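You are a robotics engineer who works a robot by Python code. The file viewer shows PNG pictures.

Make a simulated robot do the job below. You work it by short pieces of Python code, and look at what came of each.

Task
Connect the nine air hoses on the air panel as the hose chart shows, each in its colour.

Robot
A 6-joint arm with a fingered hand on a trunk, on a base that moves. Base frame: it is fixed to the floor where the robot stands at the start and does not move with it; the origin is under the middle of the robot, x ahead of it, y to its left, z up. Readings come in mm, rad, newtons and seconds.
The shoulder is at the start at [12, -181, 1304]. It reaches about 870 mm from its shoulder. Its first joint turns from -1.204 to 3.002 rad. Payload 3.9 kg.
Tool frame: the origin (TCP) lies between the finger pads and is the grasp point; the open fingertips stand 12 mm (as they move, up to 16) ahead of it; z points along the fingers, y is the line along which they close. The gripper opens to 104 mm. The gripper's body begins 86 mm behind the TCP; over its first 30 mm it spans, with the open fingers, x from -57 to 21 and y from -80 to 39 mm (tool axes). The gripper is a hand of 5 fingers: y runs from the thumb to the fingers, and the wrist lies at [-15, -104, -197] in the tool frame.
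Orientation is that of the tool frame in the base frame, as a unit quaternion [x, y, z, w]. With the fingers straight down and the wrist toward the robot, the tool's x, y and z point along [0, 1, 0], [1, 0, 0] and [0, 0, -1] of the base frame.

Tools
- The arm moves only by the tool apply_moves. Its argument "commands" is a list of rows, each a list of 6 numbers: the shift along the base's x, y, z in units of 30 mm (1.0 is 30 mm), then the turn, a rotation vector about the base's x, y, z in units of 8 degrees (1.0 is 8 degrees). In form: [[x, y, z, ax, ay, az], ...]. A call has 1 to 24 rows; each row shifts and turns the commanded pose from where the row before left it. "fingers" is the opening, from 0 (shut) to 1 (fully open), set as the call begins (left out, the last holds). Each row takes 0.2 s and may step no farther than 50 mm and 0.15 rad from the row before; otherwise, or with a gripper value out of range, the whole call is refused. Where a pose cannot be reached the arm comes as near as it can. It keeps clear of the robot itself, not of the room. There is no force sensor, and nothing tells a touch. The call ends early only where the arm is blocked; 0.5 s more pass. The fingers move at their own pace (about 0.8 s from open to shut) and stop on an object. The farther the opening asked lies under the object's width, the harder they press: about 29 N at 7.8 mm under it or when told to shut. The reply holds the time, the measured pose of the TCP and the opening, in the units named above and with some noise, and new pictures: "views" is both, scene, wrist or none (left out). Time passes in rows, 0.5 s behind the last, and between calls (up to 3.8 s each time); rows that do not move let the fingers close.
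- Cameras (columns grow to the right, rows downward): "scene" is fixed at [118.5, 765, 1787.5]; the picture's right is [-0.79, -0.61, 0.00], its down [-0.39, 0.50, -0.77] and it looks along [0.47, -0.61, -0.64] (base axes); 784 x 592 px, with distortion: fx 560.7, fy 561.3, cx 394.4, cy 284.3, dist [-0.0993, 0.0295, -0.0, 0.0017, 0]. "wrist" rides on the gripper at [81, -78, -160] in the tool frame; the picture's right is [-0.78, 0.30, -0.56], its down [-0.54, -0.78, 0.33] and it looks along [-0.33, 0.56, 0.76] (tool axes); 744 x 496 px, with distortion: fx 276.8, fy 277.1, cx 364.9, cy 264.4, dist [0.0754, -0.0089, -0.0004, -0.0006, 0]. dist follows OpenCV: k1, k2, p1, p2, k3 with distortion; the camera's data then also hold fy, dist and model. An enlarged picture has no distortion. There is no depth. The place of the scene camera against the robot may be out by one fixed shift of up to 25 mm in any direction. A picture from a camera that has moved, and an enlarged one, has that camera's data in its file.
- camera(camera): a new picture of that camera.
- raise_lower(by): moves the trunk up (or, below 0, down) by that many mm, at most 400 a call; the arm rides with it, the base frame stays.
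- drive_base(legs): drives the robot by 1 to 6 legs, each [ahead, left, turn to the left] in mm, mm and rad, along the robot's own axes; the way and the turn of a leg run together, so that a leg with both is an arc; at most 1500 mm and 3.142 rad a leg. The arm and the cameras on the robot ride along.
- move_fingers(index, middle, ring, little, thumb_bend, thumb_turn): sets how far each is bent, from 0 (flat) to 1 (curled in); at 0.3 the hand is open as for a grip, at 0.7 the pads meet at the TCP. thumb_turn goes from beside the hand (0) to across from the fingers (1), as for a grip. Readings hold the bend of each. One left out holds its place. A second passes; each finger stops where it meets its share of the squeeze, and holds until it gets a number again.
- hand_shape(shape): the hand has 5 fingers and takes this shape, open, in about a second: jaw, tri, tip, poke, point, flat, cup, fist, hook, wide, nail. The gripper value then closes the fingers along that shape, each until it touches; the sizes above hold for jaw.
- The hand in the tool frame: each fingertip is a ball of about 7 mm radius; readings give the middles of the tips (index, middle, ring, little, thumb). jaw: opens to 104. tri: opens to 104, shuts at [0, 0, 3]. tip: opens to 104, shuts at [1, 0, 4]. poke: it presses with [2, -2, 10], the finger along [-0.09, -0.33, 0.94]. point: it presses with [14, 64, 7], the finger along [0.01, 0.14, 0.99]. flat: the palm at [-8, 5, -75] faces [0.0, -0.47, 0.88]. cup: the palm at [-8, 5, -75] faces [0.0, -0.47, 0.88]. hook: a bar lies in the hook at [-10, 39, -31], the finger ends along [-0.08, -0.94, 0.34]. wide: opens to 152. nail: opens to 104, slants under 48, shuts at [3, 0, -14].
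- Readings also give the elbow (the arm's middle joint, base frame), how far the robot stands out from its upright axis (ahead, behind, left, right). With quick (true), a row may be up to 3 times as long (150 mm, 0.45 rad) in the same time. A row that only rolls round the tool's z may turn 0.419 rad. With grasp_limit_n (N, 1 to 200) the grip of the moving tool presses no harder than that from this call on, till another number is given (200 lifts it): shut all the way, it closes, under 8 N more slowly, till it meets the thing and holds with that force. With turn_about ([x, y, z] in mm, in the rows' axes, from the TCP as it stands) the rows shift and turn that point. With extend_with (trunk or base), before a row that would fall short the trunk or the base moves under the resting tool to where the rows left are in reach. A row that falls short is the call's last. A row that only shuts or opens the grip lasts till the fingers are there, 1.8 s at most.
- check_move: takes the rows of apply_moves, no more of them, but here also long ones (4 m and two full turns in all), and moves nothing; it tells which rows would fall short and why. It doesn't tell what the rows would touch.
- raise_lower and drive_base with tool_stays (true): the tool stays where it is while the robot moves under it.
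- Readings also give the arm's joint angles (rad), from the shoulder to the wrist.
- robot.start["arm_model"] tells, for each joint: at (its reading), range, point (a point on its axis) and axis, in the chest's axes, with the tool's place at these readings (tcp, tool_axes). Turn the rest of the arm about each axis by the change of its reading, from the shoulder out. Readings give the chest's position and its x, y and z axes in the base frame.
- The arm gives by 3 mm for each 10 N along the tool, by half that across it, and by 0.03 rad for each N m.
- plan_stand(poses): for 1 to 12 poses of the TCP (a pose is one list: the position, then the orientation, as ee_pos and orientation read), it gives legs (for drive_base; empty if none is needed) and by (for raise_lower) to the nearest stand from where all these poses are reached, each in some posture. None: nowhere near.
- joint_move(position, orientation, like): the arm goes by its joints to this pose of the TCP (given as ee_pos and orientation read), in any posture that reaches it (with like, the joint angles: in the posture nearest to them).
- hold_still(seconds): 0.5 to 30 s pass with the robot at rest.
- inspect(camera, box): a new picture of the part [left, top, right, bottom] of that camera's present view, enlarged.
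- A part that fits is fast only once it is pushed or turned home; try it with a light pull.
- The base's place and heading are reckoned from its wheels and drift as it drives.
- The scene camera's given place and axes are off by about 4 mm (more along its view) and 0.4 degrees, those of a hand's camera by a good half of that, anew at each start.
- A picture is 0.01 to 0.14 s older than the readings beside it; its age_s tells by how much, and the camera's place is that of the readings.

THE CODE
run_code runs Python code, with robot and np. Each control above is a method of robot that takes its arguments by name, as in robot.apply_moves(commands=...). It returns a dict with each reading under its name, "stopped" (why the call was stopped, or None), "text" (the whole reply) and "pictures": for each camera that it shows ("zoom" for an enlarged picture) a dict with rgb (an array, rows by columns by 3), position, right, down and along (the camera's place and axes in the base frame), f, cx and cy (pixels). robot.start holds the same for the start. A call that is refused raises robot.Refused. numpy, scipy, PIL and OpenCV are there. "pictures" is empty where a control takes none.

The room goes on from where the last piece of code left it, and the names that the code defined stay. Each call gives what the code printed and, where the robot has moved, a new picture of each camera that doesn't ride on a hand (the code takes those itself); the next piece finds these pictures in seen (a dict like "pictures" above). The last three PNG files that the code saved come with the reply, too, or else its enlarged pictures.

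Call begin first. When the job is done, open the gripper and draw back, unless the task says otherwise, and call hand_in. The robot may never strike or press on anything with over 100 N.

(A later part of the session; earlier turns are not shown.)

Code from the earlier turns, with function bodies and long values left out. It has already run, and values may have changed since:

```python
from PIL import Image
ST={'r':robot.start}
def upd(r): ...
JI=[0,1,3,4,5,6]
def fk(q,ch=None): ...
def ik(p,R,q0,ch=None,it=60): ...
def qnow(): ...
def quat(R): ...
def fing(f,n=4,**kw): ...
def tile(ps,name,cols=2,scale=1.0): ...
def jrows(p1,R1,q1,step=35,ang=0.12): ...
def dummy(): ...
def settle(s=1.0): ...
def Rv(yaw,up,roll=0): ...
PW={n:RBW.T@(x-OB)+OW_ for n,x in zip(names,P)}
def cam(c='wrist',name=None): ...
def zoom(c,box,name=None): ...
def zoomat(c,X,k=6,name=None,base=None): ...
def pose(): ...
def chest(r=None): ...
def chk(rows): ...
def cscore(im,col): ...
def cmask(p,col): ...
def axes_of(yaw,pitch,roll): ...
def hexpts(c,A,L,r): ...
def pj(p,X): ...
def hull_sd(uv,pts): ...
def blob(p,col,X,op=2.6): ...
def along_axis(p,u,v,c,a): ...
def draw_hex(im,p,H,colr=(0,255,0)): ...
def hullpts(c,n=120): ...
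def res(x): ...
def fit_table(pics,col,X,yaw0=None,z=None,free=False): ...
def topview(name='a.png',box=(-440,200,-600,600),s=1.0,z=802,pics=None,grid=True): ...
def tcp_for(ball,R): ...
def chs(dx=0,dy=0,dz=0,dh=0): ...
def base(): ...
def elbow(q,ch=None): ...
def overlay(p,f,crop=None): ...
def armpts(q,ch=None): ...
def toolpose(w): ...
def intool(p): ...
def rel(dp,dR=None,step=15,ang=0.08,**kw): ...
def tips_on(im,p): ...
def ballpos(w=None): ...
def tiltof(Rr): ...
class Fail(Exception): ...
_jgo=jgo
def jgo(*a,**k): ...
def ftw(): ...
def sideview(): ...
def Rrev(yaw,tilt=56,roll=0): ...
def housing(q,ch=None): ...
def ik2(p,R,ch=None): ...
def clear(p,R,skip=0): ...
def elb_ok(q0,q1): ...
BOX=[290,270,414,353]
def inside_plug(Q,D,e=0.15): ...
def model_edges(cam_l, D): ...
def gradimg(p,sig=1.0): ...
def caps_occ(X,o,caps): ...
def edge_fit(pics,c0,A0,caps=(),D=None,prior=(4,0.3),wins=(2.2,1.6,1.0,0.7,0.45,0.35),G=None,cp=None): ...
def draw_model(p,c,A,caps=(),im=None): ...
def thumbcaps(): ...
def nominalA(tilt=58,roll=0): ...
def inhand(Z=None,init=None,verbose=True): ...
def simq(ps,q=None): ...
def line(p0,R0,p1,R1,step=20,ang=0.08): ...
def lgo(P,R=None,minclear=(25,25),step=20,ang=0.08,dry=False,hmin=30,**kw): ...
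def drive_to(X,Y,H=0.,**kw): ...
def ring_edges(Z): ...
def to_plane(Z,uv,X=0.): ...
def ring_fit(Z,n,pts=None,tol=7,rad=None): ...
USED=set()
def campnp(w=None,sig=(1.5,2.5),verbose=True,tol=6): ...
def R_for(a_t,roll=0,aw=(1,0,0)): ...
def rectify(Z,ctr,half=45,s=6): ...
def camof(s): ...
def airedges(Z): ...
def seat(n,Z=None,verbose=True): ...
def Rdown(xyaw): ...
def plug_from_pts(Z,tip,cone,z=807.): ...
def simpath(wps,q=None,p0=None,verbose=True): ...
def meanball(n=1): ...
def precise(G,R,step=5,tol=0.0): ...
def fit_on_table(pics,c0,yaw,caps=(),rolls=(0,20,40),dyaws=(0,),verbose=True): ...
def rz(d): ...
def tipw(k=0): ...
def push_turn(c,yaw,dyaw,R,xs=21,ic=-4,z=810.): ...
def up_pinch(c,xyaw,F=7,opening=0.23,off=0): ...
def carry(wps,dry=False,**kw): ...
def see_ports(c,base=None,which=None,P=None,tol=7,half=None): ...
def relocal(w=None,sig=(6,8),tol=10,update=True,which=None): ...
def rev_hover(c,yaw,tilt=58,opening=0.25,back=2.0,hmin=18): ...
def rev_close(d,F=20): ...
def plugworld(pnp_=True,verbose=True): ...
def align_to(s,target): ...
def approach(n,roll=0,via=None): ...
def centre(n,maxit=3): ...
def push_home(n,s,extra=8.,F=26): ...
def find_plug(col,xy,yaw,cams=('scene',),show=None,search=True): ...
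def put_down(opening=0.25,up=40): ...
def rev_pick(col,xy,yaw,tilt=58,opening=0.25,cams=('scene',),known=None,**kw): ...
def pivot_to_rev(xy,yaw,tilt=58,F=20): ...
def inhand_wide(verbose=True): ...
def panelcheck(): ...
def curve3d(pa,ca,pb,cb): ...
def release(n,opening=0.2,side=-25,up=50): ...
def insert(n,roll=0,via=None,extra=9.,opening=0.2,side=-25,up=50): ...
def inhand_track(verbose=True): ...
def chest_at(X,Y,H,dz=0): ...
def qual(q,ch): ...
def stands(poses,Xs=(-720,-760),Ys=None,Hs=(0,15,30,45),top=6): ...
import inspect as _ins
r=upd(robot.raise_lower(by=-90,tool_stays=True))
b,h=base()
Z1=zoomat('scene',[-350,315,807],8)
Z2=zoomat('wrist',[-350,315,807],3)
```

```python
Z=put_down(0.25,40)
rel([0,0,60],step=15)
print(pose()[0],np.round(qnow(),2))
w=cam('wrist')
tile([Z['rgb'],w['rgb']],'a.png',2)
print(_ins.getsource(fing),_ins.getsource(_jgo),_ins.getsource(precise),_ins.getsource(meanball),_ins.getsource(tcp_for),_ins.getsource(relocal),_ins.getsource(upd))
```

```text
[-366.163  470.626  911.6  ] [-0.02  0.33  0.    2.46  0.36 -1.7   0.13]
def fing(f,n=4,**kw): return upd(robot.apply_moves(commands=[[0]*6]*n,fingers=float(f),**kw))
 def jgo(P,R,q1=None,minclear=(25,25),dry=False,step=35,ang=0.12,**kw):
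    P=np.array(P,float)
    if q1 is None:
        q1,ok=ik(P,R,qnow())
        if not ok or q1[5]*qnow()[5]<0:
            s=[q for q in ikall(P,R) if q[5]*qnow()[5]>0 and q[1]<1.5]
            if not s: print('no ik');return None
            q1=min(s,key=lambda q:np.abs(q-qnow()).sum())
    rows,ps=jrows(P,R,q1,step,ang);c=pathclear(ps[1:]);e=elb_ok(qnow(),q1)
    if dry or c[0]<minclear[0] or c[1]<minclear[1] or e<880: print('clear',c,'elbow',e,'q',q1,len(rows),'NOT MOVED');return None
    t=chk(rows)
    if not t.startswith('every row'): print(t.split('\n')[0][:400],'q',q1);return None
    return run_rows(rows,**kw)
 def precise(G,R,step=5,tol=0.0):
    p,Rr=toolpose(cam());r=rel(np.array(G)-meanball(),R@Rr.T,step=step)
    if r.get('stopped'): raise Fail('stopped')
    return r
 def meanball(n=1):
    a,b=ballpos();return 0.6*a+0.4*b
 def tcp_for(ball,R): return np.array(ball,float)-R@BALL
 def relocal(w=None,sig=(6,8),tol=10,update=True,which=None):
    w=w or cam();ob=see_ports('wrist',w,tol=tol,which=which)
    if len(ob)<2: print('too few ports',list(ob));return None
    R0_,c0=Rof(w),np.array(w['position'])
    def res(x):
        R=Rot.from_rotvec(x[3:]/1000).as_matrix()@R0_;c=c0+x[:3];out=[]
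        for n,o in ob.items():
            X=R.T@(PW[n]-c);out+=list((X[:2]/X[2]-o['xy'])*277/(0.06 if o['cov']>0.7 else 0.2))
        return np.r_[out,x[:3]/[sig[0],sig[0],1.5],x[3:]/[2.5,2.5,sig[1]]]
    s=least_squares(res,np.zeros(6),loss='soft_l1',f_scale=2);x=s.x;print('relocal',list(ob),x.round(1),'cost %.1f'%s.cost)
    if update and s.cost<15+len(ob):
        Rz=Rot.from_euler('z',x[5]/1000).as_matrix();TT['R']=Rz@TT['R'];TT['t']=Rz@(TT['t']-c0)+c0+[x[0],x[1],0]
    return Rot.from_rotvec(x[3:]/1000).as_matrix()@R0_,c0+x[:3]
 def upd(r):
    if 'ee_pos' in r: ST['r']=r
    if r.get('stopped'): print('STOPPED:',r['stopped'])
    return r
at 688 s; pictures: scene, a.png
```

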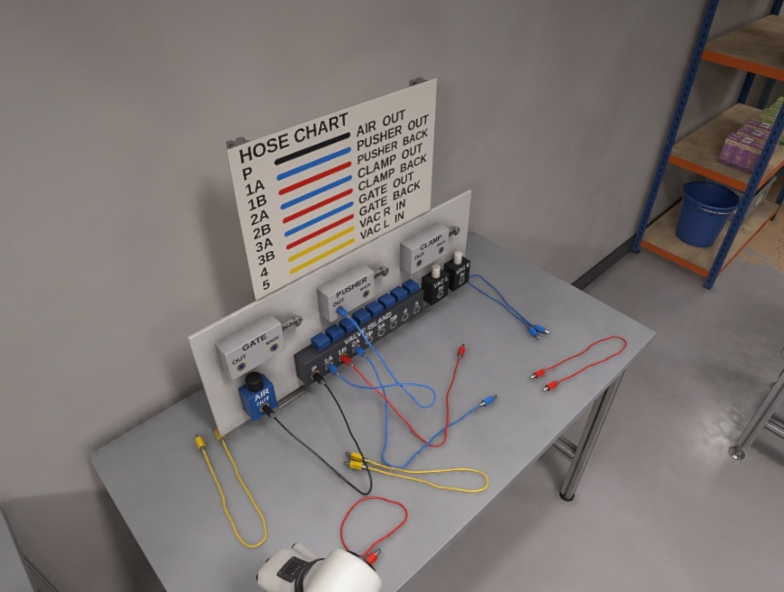

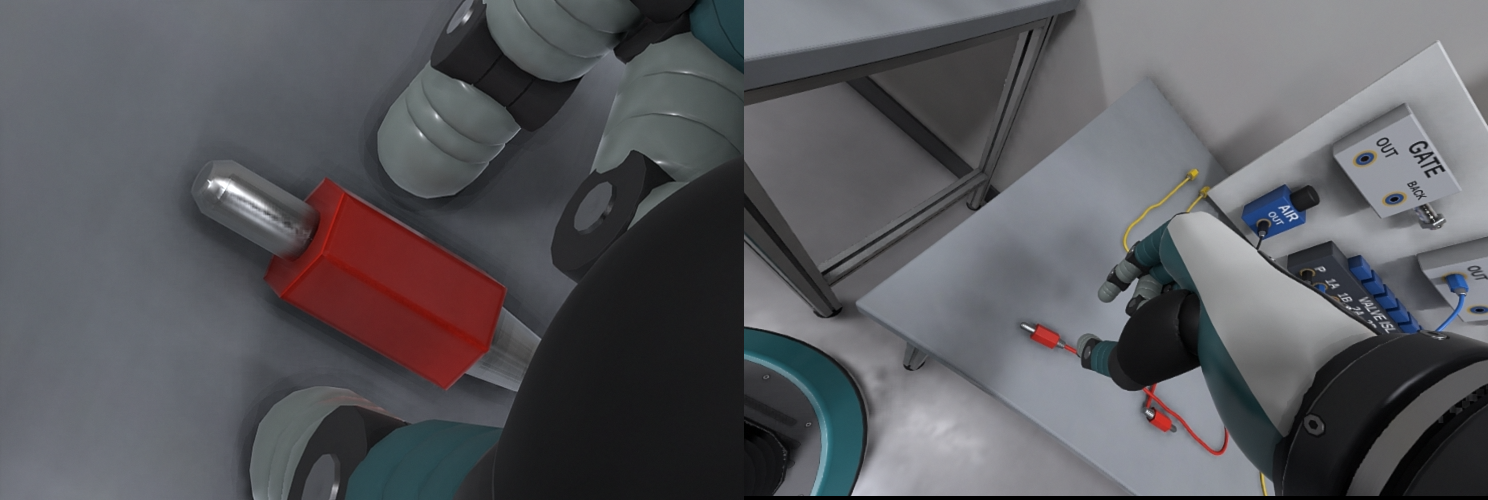

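```python
print(chest()[0])
for P in ([-300,400,1050],[-280,450,1060],[-250,400,1060]):
    jgo(P,Rv(10,25),dry=True)
c1,y1_,im1=find_plug('r',(-122,-185),-57);c2,y2_,im2=find_plug('b',(-264,-117),-95);print(c1,y1_,c2,y2_)
tile([im1,im2],'a.png',2)
```

```text
[-757.014  715.585 1229.2  ]
no ik
clear [123.404 257.09 ] elbow 2000 q [ 0.053  0.913  0.     2.479  0.544 -1.161  0.586] 6 NOT MOVED
no ik
plug [-126.791 -179.75   806.852] yaw -61.5 pitch -0.2 score 125/164
plug [-266.349 -111.432  806.886] yaw -100.2 pitch 0.4 score 157/190
[-126.893 -179.614  807.028] -61.47808764986187 [-266.429 -111.304  807.068] -100.16545238357948
at 688 s; pictures: a.png
```

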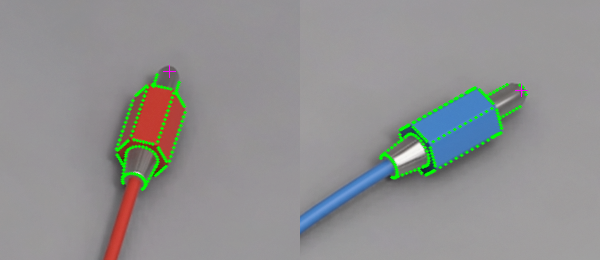

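```python
for P,R in (([-200,380,1000],Rv(10,25)),([-170,380,1020],Rv(10,25)),([-200,330,1000],Rv(10,25)),([-170,400,1020],Rv(10,40)),([-200,380,980],Rdown(100))):
    lgo(P,R,dry=True)
```

```text
lgo: ok True jump 0.10 clear [108.621 169.77 ] housing [257.498 316.002] elbow 2000 q [ 0.2   0.73  0.    2.08  0.65 -1.03  0.21] every row is in reach
fingertips at the last pose, as now bent (base frame): [[604.0, 485.0, 1005.0], [560.0, 477.0, 1041.0], [554.0, 460.0, 1047.0], [551.0, 449.0, 1053.0], [566.0, 485.0, 989.0]]
lgo: ok True jump 0.08 clear [109.073 139.77 ] housing [258.108 287.414] elbow 2000 q [ 0.37  0.63  0.    1.99  0.65 -1.14  0.11] every row is in reach
fingertips at the last pose, as now bent (base frame): [[633.0, 480.0, 1025.0], [590.0, 472.0, 1061.0], [584.0, 455.0, 1067.0], [580.0, 444.0, 1073.0], [596.0, 480.0, 1009.0]]
lgo: ok True jump 0.14 clear [108.032 169.77 ] housing [253.016 315.686] elbow 2000 q [ 0.14  0.95  0.    1.99  0.81 -0.83  0.24] every row is in reach
fingertips at the last pose, as now bent (base frame): [[596.0, 436.0, 1006.0], [552.0, 428.0, 1042.0], [546.0, 411.0, 1048.0], [542.0, 400.0, 1054.0], [558.0, 436.0, 990.0]]
lgo: ok True jump 0.10 clear [109.165 151.583] housing [245.198 316.363] elbow 2000 q [ 0.19  0.6   0.    2.05  0.53 -0.76  0.16] every row is in reach
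fingertips at the last pose, as now bent (base frame): [[635.0, 499.0, 1030.0], [583.0, 491.0, 1054.0], [576.0, 474.0, 1058.0], [571.0, 463.0, 1063.0], [603.0, 499.0, 1005.0]]
lgo: ok True jump 0.07 clear [107.786 154.009] housing [258.108 246.846] elbow 2000 q [ 0.56  0.47  0.    1.85  0.58 -1.69 -0.  ] every row is in reach
fingertips at the last pose, as now bent (base frame): [[604.0, 485.0, 977.0], [580.0, 477.0, 1028.0], [577.0, 460.0, 1036.0], [576.0, 449.0, 1043.0], [563.0, 485.0, 978.0]]
at 688 s; pictures: scene
```

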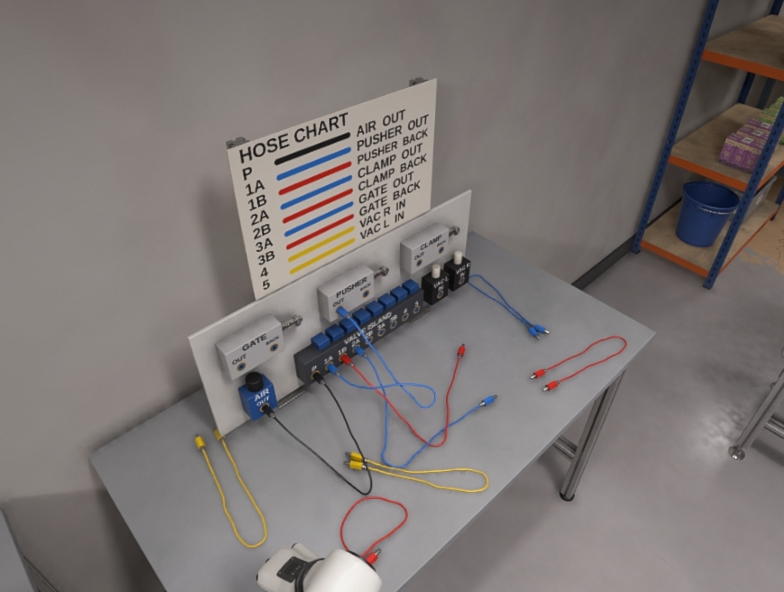

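```python
lgo([-170,400,1090],Rv(10,25))
r=upd(robot.raise_lower(by=-36));print(chest()[0],pose()[0],qnow().round(2))
def RP(xy,yaw,tilt=58,z=807):
    R=Rrev(yaw,tilt);return (tcp_for(np.r_[xy[:2],z],R),R)
o=stands([RP(c1,-61),RP((-345,-150),-80,55)],Xs=(-720,-780,-840,-900),Hs=(-30,-15,0,15))
```

```text
[-749.33   713.956 1193.4  ] [-166.641  401.347 1054.1  ] [ 0.55  0.58  0.    2.08  0.63 -1.38  0.16]
(-9, -720, -477, -30, array([-0.98, -0.4 ,  1.49, -2.02,  0.54, -1.35]))
(np.float64(-0.02), -720, 242, -15, array([-0.06, -0.2 ,  1.95, -0.61, -0.78, -0.73]))
(np.float64(0.11), -780, 242, 0, array([-0.07,  0.13,  1.9 , -0.64, -0.95, -0.28]))
(np.float64(0.03), -840, 182, 15, array([-0.1 ,  0.27,  1.88, -0.69, -1.14, -0.01]))
at 693 s; pictures: scene
```

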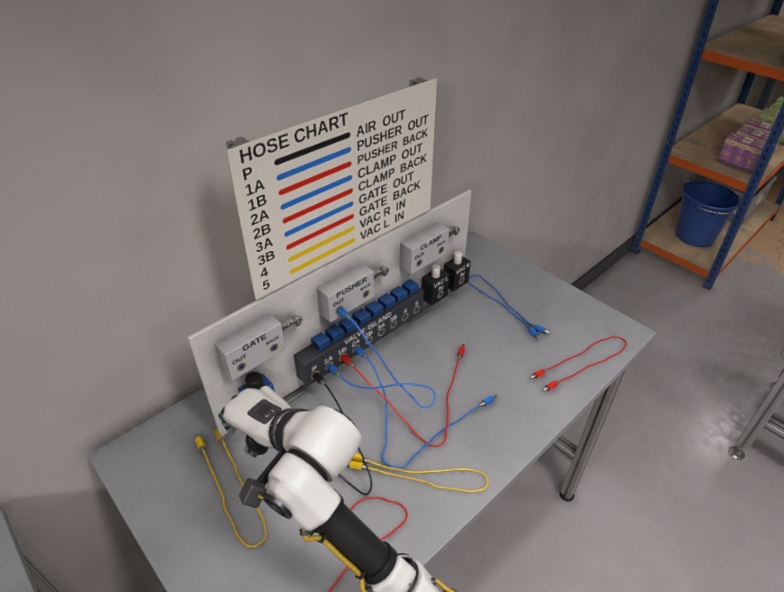

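```python
def qs(poses,X,Y,H=0):
    ch=chest_at(X,Y,H);q=np.array([0.4,0.3,0,1.6,0.9,-1.1,-1.6]);out=[]
    for P,R in poses:
        q,ok=ik(P,R,q,ch,it=40);out.append((ok,round(qual(q,ch),2),q[JI].round(2).tolist(),int(housing(q,ch)[0])))
    print((X,Y,H),*out,sep='\n   ')
for X,Y in ((-780,242),(-780,300),(-800,280),(-760,300)):
    qs([RP(c1,-61),RP((-345,-150),-80,55)],X,Y)
```

```text
(-780, 242, 0)
   (True, np.float64(0.11), [0.5, 0.21, 1.2, -0.27, -0.56, -0.7], 39)
   (True, np.float64(0.11), [-0.07, 0.13, 1.91, -0.64, -0.95, -0.29], 29)
(-780, 300, 0)
   (True, np.float64(0.05), [0.53, 0.32, 1.11, -0.1, -0.5, -0.78], 44)
   (True, np.float64(0.08), [-0.1, 0.36, 1.87, -0.5, -0.94, -0.16], 25)
(-800, 280, 0)
   (True, np.float64(0.03), [0.6, 0.26, 1.02, -0.18, -0.48, -0.76], 42)
   (True, np.float64(0.1), [-0.02, 0.26, 1.83, -0.54, -0.94, -0.24], 27)
(-760, 300, 0)
   (True, np.float64(0.09), [0.46, 0.34, 1.22, -0.09, -0.54, -0.76], 43)
   (True, np.float64(0.07), [-0.17, 0.39, 1.92, -0.51, -0.94, -0.12], 24)
at 693 s; pictures: none, as the robot has not moved
```

```python
drive_to(-780,260,0);settle(0.5)
print(pose()[0]);w=cam('wrist','w.png');relocal(w,sig=(10,12),tol=14);relocal();print(base())
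R=Rrev(-61);lgo(tcp_for(np.r_[c1[:2],960],R),R,dry=True)
```

```text
base (array([-787.405,  254.678,    0.   ]), np.float64(-0.7297142472824258)) None
[-217.744  -64.215 1053.2  ]
Traceback (most recent call last):
  File "code131", line 3, in <module>
    print(pose()[0]);w=cam('wrist','w.png');relocal(w,sig=(10,12),tol=14);relocal();print(base())
                                            ~~~~~~~^^^^^^^^^^^^^^^^^^^^^^
  File "code85", line 24, in relocal
    w=w or cam();ob=see_ports('wrist',w,tol=tol,which=which)
                    ~~~~~~~~~^^^^^^^^^^^^^^^^^^^^^^^^^^^^^^^
  File "code85", line 6, in see_ports
    cc=(PW[n]-base['position'])@Rof(base)
        ~~^^^
KeyError: 'show'
at 697 s; pictures: scene, w.png
```

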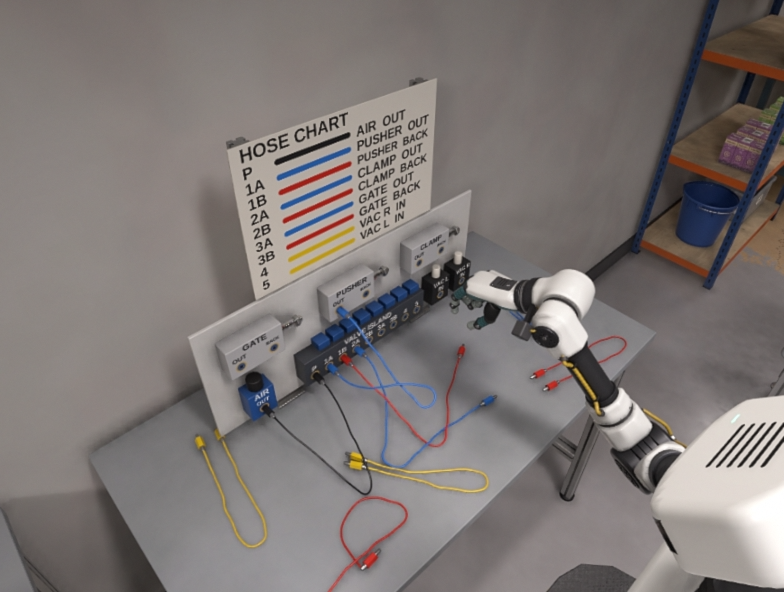

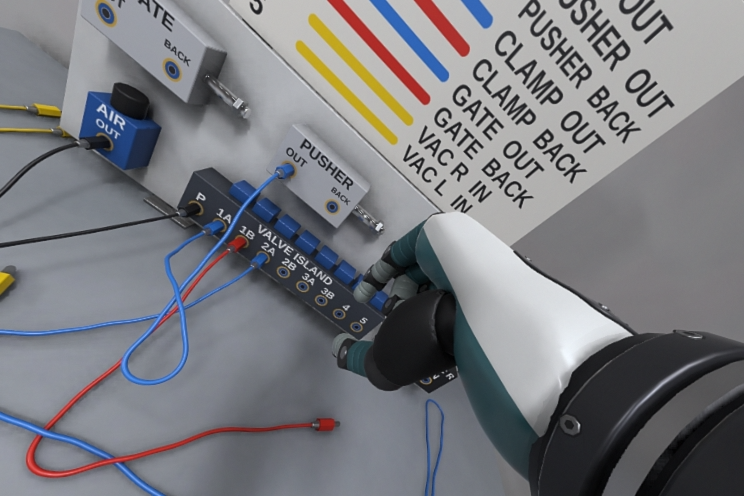

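```python
names=list(PW);print(names,USED)
relocal(sig=(10,12),tol=14);relocal();print(base())
R=Rrev(-61);lgo(tcp_for(np.r_[c1[:2],960],R),R,dry=True);dummy()
```

```text
['P', '1A', '1B', '2A', '2B', '3A', '3B', '4', '5', 'AIR', 'GO', 'GB', 'PO', 'PB', 'CO', 'CB', 'VL', 'VR'] {'P', 'AIR', '1B', '1A', 'PO', '2A'}
relocal ['2B', '3A', '3B', '4', '5', 'GO', 'GB', 'PB'] [ 4.3  2.5 -0.1  3.1 -0.1  3.8] cost 2.0
relocal ['2B', '3A', '3B', '4', '5', 'VR', 'GO', 'GB', 'PB'] [ 0.1 -0.   0.   2.9  0.4  0.2] cost 2.2
(array([-784.085,  255.611,    0.   ]), np.float64(-0.49974464375620087))
lgo: ok True jump 0.09 clear [156.253  94.589] housing [215.34  231.202] elbow 2000 q [ 0.64  0.28  0.    1.53 -0.04 -1.04 -0.88] every row is in reach
fingertips at the last pose, as now bent (base frame): [[571.0, -76.0, 961.0], [536.0, -48.0, 996.0], [534.0, -51.0, 1015.0], [533.0, -52.0, 1028.0], [532.0, -88.0, 962.0]]
at 697 s; pictures: scene
```

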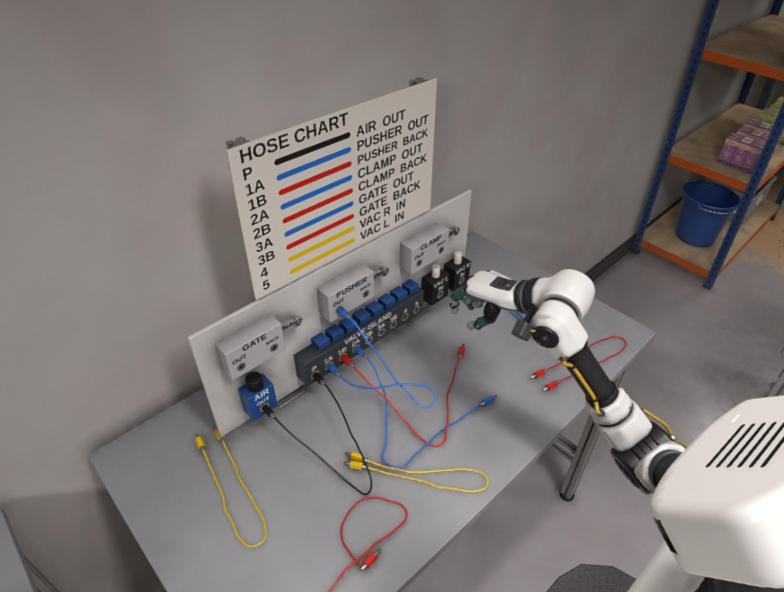

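```python
k1=find_plug('r',c1,-61)
R=Rrev(-61);lgo(tcp_for(np.r_[c1[:2],960],R),R)
out=rev_pick('r',c1,-61,tilt=58,known=k1);tile(out,'a.png',3)
```

```text
plug [-126.842 -179.765  806.806] yaw -61.3 pitch -0.2 score 120/164
plug [-126.943 -182.052  807.707] yaw -60.5 pitch -0.4 score 131/159
 wrist offset [-1.057 -1.579  0.937]
ball z 807.8 widths 8.9 7.6
inhand c [-0.977 -1.399  6.895] tilt 57.4 yaw -5.0 tip [-14.917  -3.647  28.727] score 90/109
  inhand c [-0.8 -0.7  7. ] tilt 58.6 yaw -1.3 q 0.85
at 710 s; pictures: scene, a.png
```

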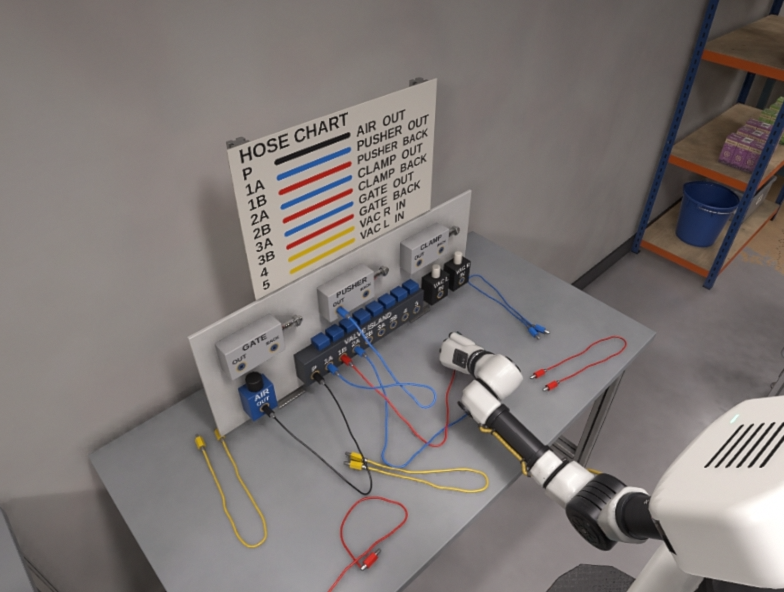

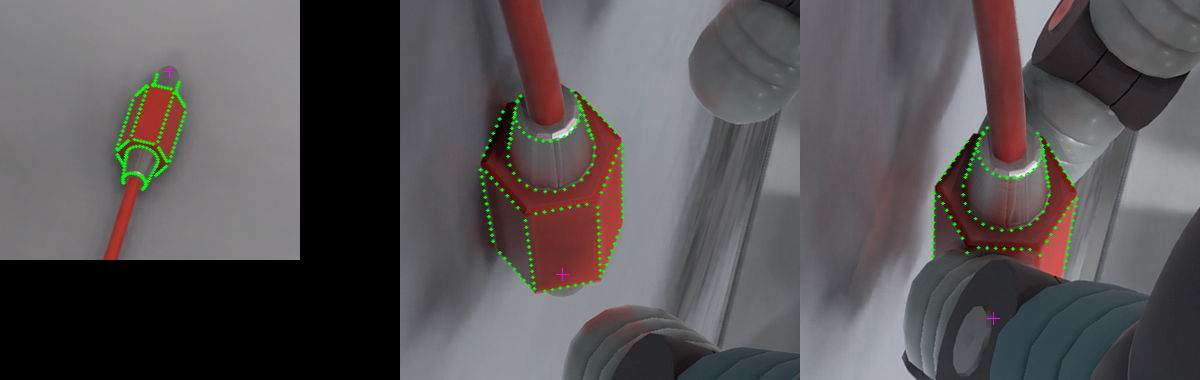

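```python
def rev_put(xy,yaw,tilt=58,via=(),zc=835,opening=0.25,up=60):
    b=meanball();wps=[(pose()[0]+[0,0,zc-b[2]],pose()[1])]+[RP(v[0],v[1],tilt,zc) for v in via]+[RP(xy,yaw,tilt,zc)]
    carry(wps);settle(0.5);b=meanball();rel([0,0,808.3-b[2]],step=6);fing(opening,3);Z=zoom('wrist',BOX);rel([0,0,up],step=12);return Z
Z=rev_put((-345,-150),-80,56,via=[((-250,-205),-75)])
lgo(RP((-260,-150),-60,56,1000)[0],Rrev(-60,56))
topview('a.png');
```

```text
at 722 s; pictures: scene, a.png
```

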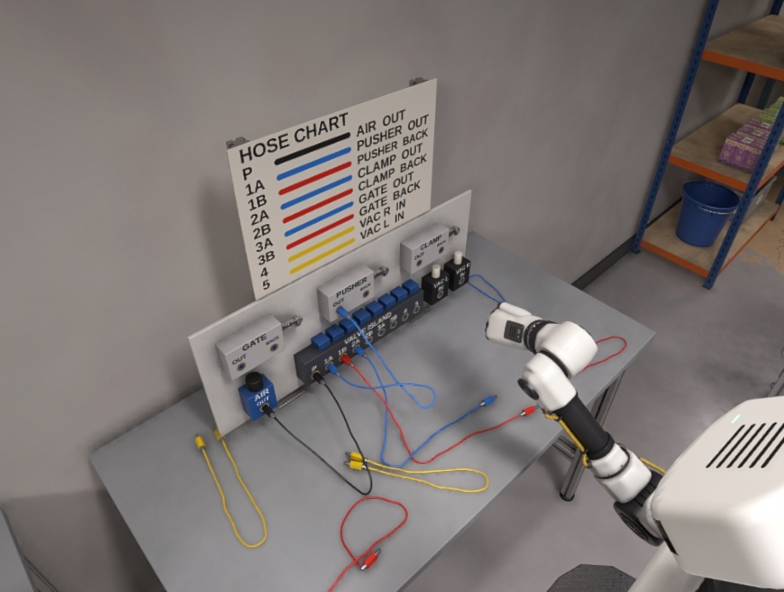

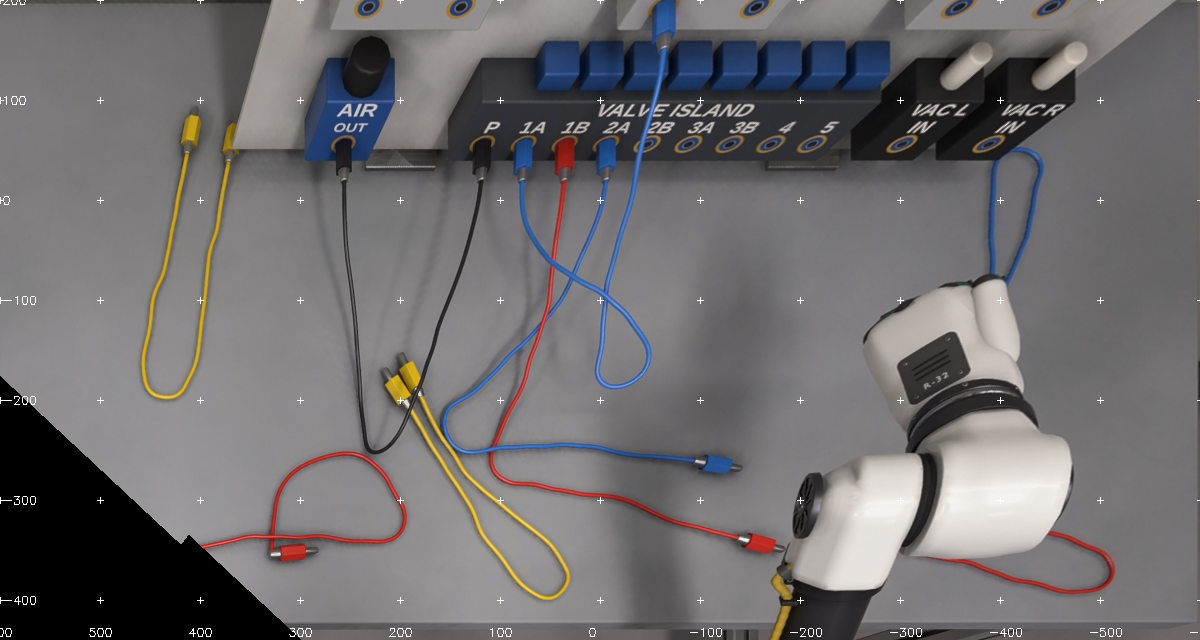

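```python
def INS(n,d=(0,0,0),yaw=0):
    R=Rrev(yaw,58);return (tcp_for(PW[n]+[-28,0,0]+np.array(d),R),R)
o=stands([RP((-297,-260),80),RP((-297,-260),80,58,900)],Xs=(-720,-760),Ys=np.arange(-500,0,40),Hs=(15,25,35,45,60))
print()
o=stands([INS('2B'),INS('2B',(14,0,0)),INS('2B',(-35,-100,22))],Xs=(-720,),Ys=np.arange(-200,400,40),Hs=(0,15,25,35,45))
```

```text
(np.float64(0.09), -720, -180, 15, array([ 0.26,  0.77,  1.89,  2.03, -1.78, -2.42]))
(np.float64(0.28), -720, -300, 25, array([ 0.19,  0.7 ,  2.05,  1.88, -1.59, -2.25]))
(np.float64(0.35), -760, -380, 35, array([ 0.24,  0.7 ,  1.97,  1.82, -1.49, -2.22]))
(np.float64(0.4), -760, -460, 45, array([ 0.19,  0.75,  2.  ,  1.77, -1.31, -2.14]))
(np.float64(-0.31), -760, -500, 60, array([-0.24,  1.46,  2.01,  2.49, -0.63, -2.57]))

(np.float64(0.52), -720, 280, 0, array([ 0.65,  0.63,  1.27,  1.44, -1.17, -2.16]))
(np.float64(0.31), -720, 120, 15, array([ 0.17,  0.83,  1.83,  1.22, -0.76, -1.59]))
(np.float64(0.15), -720, 0, 25, array([ 0.05,  0.74,  1.99,  0.78, -0.73, -1.2 ]))
(np.float64(0.12), -720, -80, 35, array([-0.06,  0.77,  2.05,  0.47, -0.69, -0.87]))
(np.float64(0.13), -720, -200, 45, array([ 0.05,  0.55,  2.02,  0.22, -0.85, -0.83]))
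at 722 s; pictures: none, as the robot has not moved
```

```python
lgo([-230,-30,1040],Rv(10,25))
drive_to(-745,-300,0);drive_to(-745,-300,25);settle(0.5)
print(pose()[0]);w=cam('wrist','w.png');relocal(w,sig=(10,12),tol=14);relocal();print(base())
```

```text
base (array([-739.73 , -298.236,    0.   ]), np.float64(-1.0727024388870245)) None
base (array([-747.155, -296.998,    0.   ]), np.float64(26.028201270800917)) None
[-121.456 -312.248 1038.7  ]
relocal ['2B', '3A', '3B', '4', '5', 'VL', 'PB', 'CO', 'CB', 'VR'] [-3.9  1.7  0.5  1.6  2.4 -0.2] cost 2.6
relocal ['2B', '3A', '3B', '4', '5', 'VL', 'PB', 'CO', 'CB', 'VR'] [-0.  -0.1  0.3  1.8  2.1  0.1] cost 2.2
(array([-751.055, -295.337,    0.   ]), np.float64(26.02002689564595))
at 732 s; pictures: scene, w.png
```

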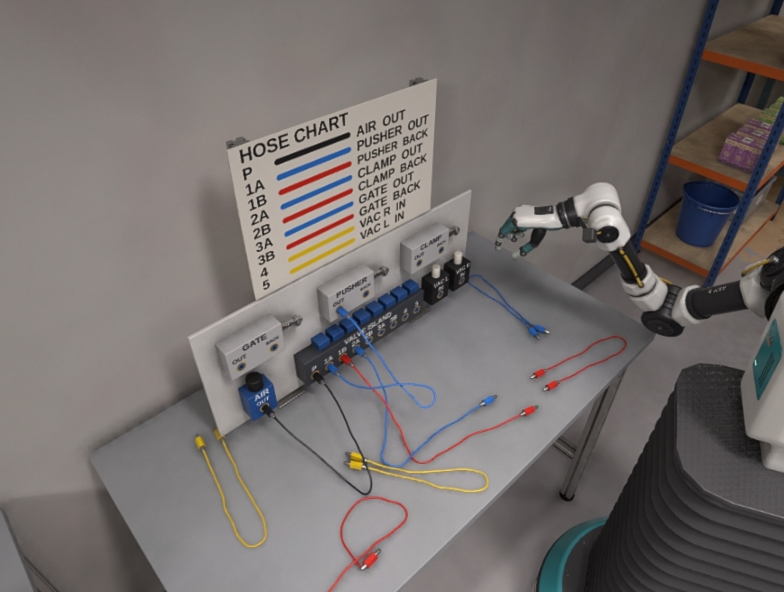

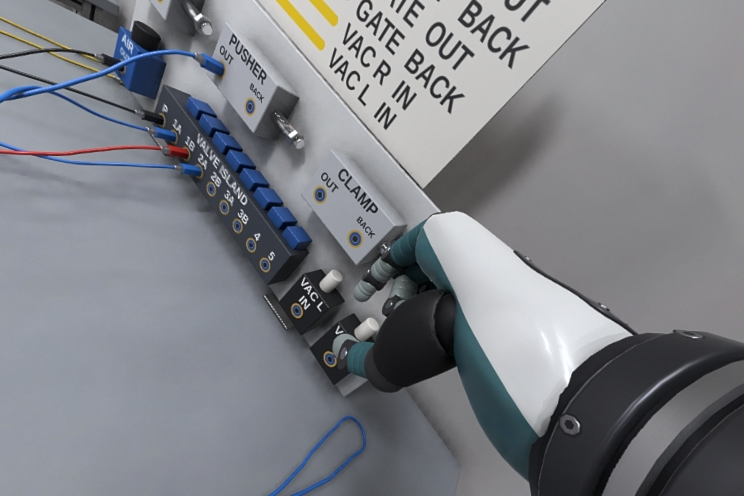

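```python
k=find_plug('r',(-297,-260),80);print(k[:2])
wps=[(np.array([-200,-312,1000.]),Rv(35,35)),RP(k[0],k[1],58,920),RP(k[0],k[1],58,807)]
simpath(wps);carry(wps[:2],dry=True)
Image.fromarray(k[2]).save('a.png')
```

```text
plug [-296.712 -259.381  806.668] yaw 77.5 pitch 0.2 score 143/178
(array([-296.859, -259.073,  807.027]), np.float64(77.50321028367854))
ok False jump 0.90 clear [ 3.45  98.677] housing [ 67.012 170.172] elbow 913 
 qmin [-0.26  0.48  1.81  0.33 -1.64 -2.47] qmax [ 0.5   1.36  2.43  2.35 -0.12  0.29]
carry: ok False clear [116.45   82.158] housing [165.441 170.171] qmin [-0.26  0.48  2.02  0.33 -1.56 -2.2 ] qmax [ 0.5   1.34  2.43  2.35 -0.1   0.29] would fall short: row 8 (row 8: the arm can't take that pose from this posture; short by 15.0 mm and 0.244 rad; another posture of the arm reaches the last pose; with extend_with the robot looks for a
at 732 s; pictures: scene, a.png
```

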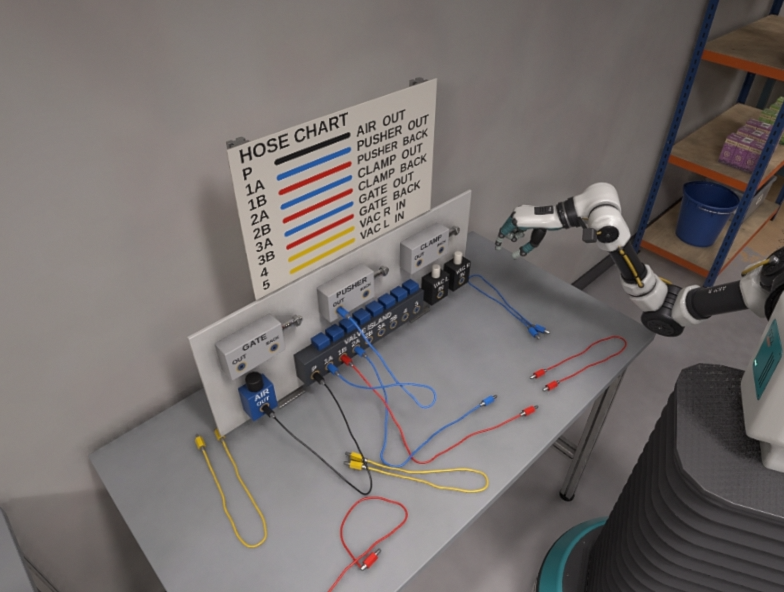

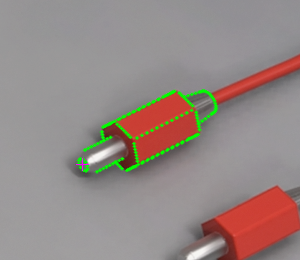

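```python
P,R=RP(k[0],k[1],58,920)
q1,ok=ik(P,R,np.array([0.19,0.7,0,2.05,1.88,-1.59,-2.25]),it=40);print(ok,q1.round(2),qnow().round(2))
jgo(P,R,q1,dry=True)
rows,ps=jrows(P,R,q1,35,0.12);print(np.array([p for p,_ in ps])[::3].round());print(chk(rows)[:200])
```

```text
True [ 0.26  0.74  0.    2.    1.92 -1.56 -2.22] [ 0.5   0.48  0.    2.16  0.53 -1.44  0.15]
clear [104.222  85.122] elbow 938.9856934233898 q [ 0.263  0.742  0.     2.002  1.92  -1.562 -2.222] 22 NOT MOVED
[[-125. -311. 1039.]
 [-141. -305. 1003.]
 [-160. -300.  973.]
 [-180. -295.  948.]
 [-202. -288.  930.]
 [-231. -279.  917.]
 [-262. -270.  913.]
 [-295. -262.  921.]]
every row is in reach
fingertips at the last pose, as now bent (base frame): [[355.0, -125.0, 921.0], [364.0, -171.0, 956.0], [367.0, -170.0, 974.0], [368.0, -170.0, 986.0], [394.0, -142.0, 921.0]]
at 732 s; pictures: scene
```

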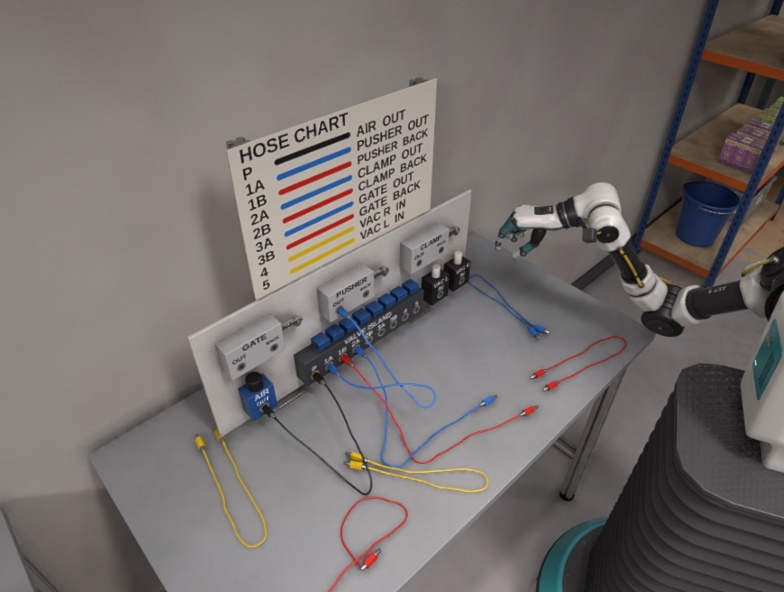

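```python
jgo(P,R,q1);print(qnow().round(2))
out=rev_pick('r',k[0],k[1],tilt=58,known=k);tile(out,'a.png',3)
```

```text
[ 0.27  0.73  0.    2.02  1.91 -1.57 -2.21]
plug [-296.124 -259.919  807.325] yaw 77.8 pitch -0.2 score 131/159
 wrist offset [0.56  0.122 0.107]
ball z 807.4 widths 10.3 7.0
inhand c [ 0.491 -2.382  4.329] tilt 56.7 yaw -1.9 tip [-13.774  -3.222  26.051] score 105/114
  inhand c [ 0.4 -2.3  4.5] tilt 56.8 yaw -1.8 q 0.92
at 745 s; pictures: scene, a.png
```

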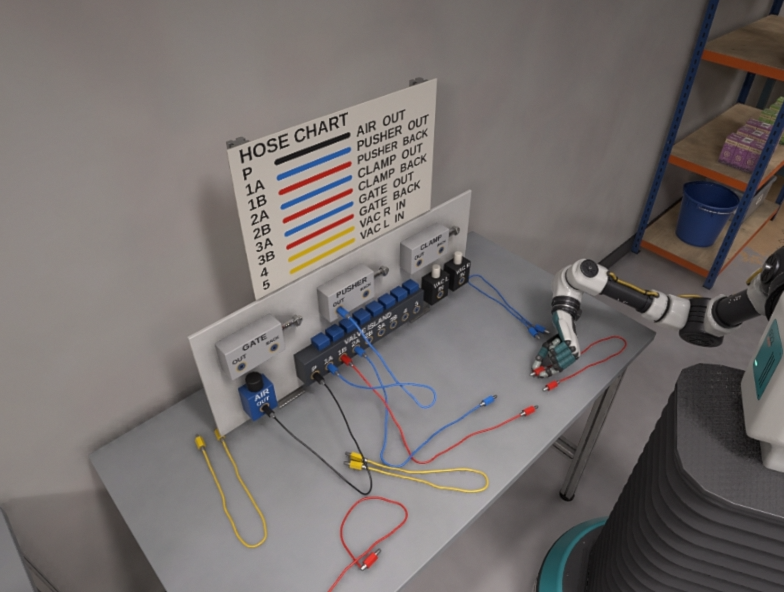

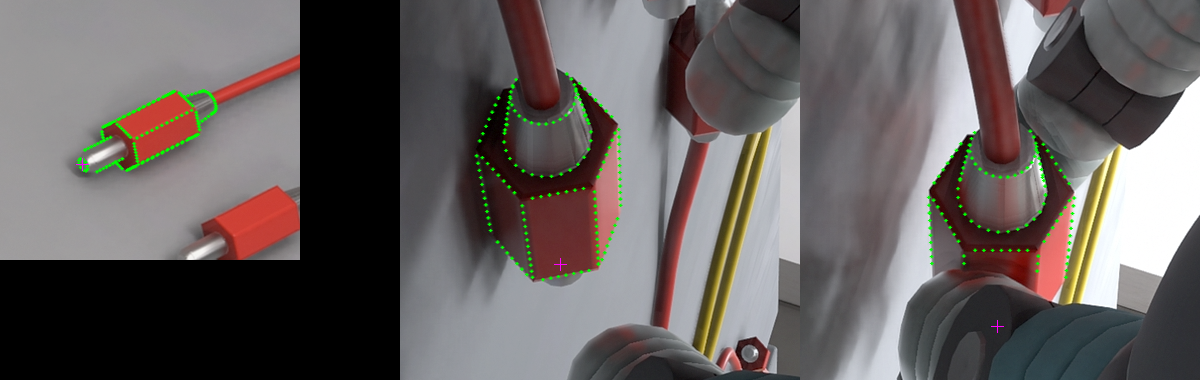

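```python
def drive_stay(X,Y,H,n=3,dry=False,stay=True):
    b,h=base();legs=[];p,R=pose();q=qnow();log=[];off=fk(q)[0]-p
    cur=np.array([b[0],b[1],h]);tgt=np.array([X,Y,H],float);st=(tgt-cur)/n
    for i in range(n):
        d=rz(-cur[2])@[st[0],st[1],0]
        for leg,dc in (([d[0],d[1],0],[st[0],st[1],0]),([0,0,np.radians(st[2])],[0,0,st[2]])):
            if np.abs(dc).max()<0.5: continue
            cur=cur+dc;legs.append([float(v) for v in leg]);ch=chest_at(*cur);q,ok=ik(p+off,R,q,ch,it=40);log.append((ok,round(float(qual(q,ch)),2),q[JI].round(2).tolist()))
    if dry or not all(l[0] and l[1]>-0.1 for l in log):
        print(*log,sep='\n')
        if dry: return
        raise Fail('drive_stay')
    r=upd(robot.drive_base(legs=legs,tool_stays=True));print('base',base(),r['stopped'],'tool moved',(pose()[0]-p).round(1),qnow().round(2))
    if r['stopped']: raise Fail('stopped')
rel([0,0,45],step=10)
lgo(*RP((-190,-210),30,58,865))
inhand_track();drive_stay(-725,0,0,dry=True);dummy()
```

```text
inhand c [ 0.1 -2.2  4. ] tilt 56.0 yaw -1.4 q 0.93
(True, 0.26, [-0.06, 0.76, 2.14, 1.3, -0.82, -1.74])
(True, 0.35, [0.17, 0.39, 2.05, 1.17, -1.21, -1.88])
(True, 0.23, [-0.03, 0.92, 2.03, 1.66, -0.84, -2.01])
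(True, 0.45, [0.22, 0.52, 1.95, 1.42, -1.25, -2.03])
(True, 0.25, [0.12, 0.9, 1.83, 1.85, -1.08, -2.24])
(True, 0.54, [0.35, 0.55, 1.75, 1.58, -1.41, -2.2])
at 750 s; pictures: scene
```

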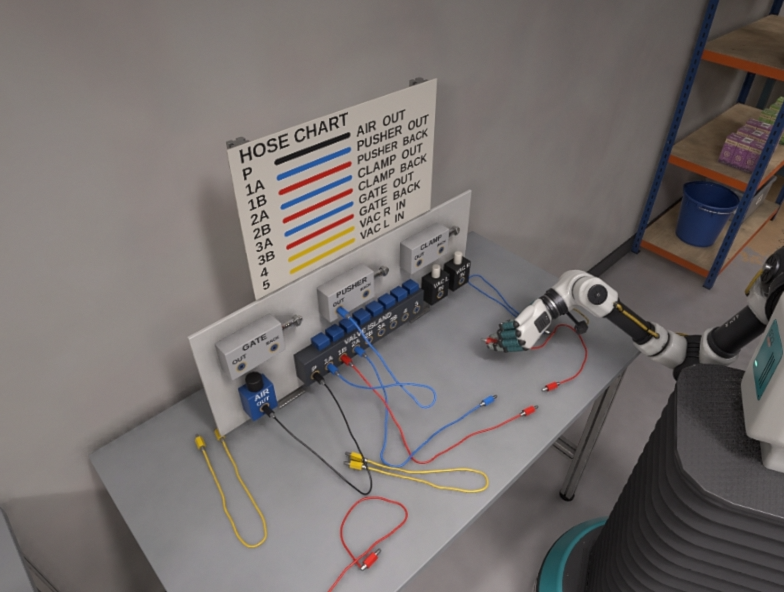

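```python
drive_stay(-725,0,0)
lgo(*RP((-130,-170),5,58,885))
drive_stay(-720,200,0,n=1)
settle(0.5);w=cam('wrist','w.png');relocal(w,sig=(10,12),tol=14);relocal();print(base());inhand_track()
```

```text
base (array([-723.486,   -0.784,    0.   ]), np.float64(-0.6225105779373293)) None tool moved [-0.3 -0.7 -1.2] [ 0.35  0.55  0.    1.75  1.58 -1.41 -2.2 ]
base (array([-715.445,  198.785,    0.   ]), np.float64(-0.2214401213457527)) None tool moved [-0.2  0.3 -0.2] [ 0.38  0.8   0.    1.57  1.63 -1.09 -2.12]
relocal ['2B', '5', 'CO', 'VL'] [2.  1.6 0.2 1.  0.8 9.8] cost 0.9
relocal ['2B', '5', 'CO', 'VL'] [ 0.3 -0.3 -0.1  0.9  0.2  1.1] cost 0.4
(array([-718.08,  195.55,   -0.  ]), np.float64(0.40404259654674635))
  inhand c [ 0.5 -2.   3.8] tilt 54.2 yaw -2.2 q 0.90
at 769 s; pictures: scene, w.png
```

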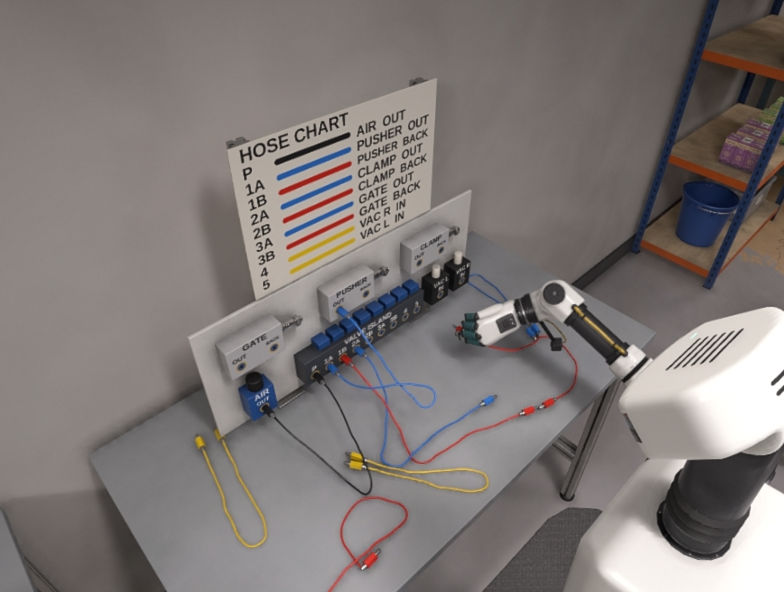

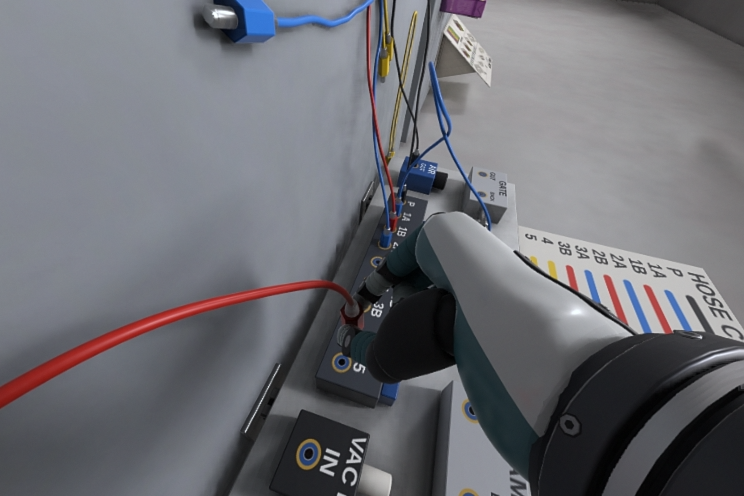

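```python
out=insert('2B',via=[-35,-100,22],side=-130,up=30);tile(out,'a.png',3)
```

```text
inhand c [ 1.  -2.   4.2] tilt 53.5 yaw -2.8 q 0.90
  pnp {'2B': 0.9, '3A': 1.0, '3B': 1.0, 'GO': 1.0, 'GB': 1.0} [-0.7  0.2 -0.1  1.3  0.8 -1.2] cost 3.1
pre [-22.5   0.3  22.3] [ 1.    -0.012  0.014]
  inhand c [ 1.  -1.9  4.2] tilt 53.6 yaw -2.9 q 0.86
  pnp {'3A': 1.0, '3B': 1.0, 'GO': 1.0, 'GB': 0.5} [-1.4  0.5 -0.1  2.   1.8 -1.9] cost 2.4
at6 [-6.3  0.4 -0.6] [ 1.    -0.004 -0.003]
  inhand c [ 1.  -2.   4.1] tilt 53.5 yaw -3.1 q 0.86
  pnp {'3A': 1.0, '3B': 1.0, 'GO': 1.0, 'GB': 0.4} [ 0.4  0.5 -1.   1.8  1.6 -1.8] cost 1.5
at6b [-6.  -0.1  0.6] [ 1.    -0.007 -0.001]
  5.00   2.90  -0.40  -1.30  52.00   0.82
 11.00   6.80  -0.70  -1.00  52.00   0.82
 17.00  10.10  -0.70  -1.80  52.00   0.80
 23.00  14.10  -0.40  -1.00  53.00   0.82
 15.50  13.60  -0.40  -0.40  53.00   0.82
seat 2B gap 0.31 roll 22 pitch -0.8 yaw -0.8 score 3.15
at 790 s; pictures: scene, a.png
```

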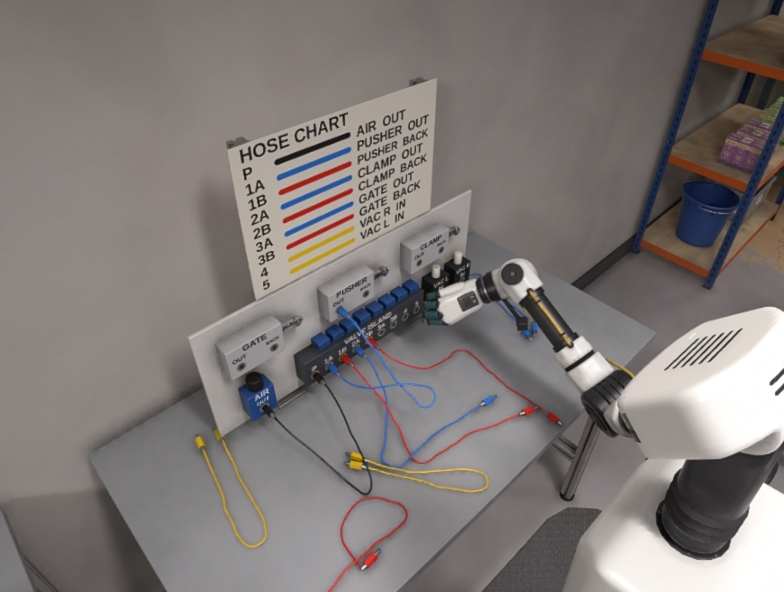

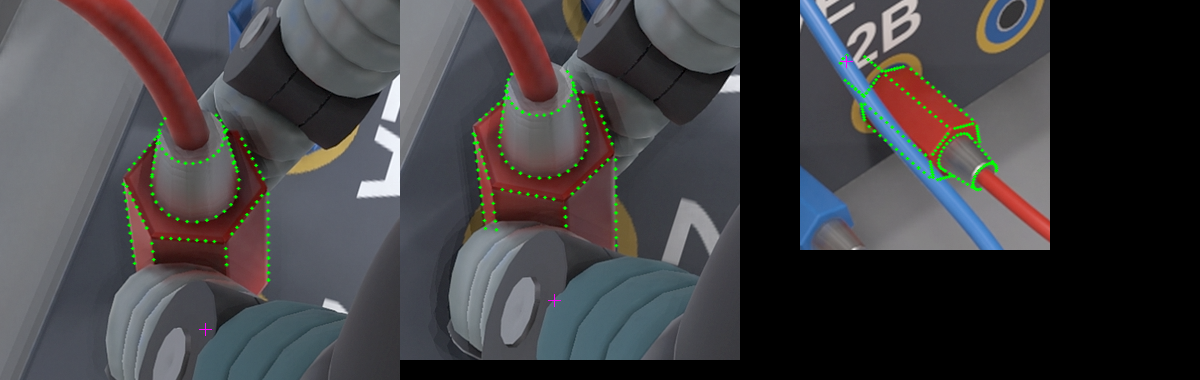

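```python
p,R=pose();lgo(p+[-60,0,90],R)
topview('a.png',box=(-450,100,-600,200),s=1.5);
```

```text
at 791 s; pictures: scene, a.png
```

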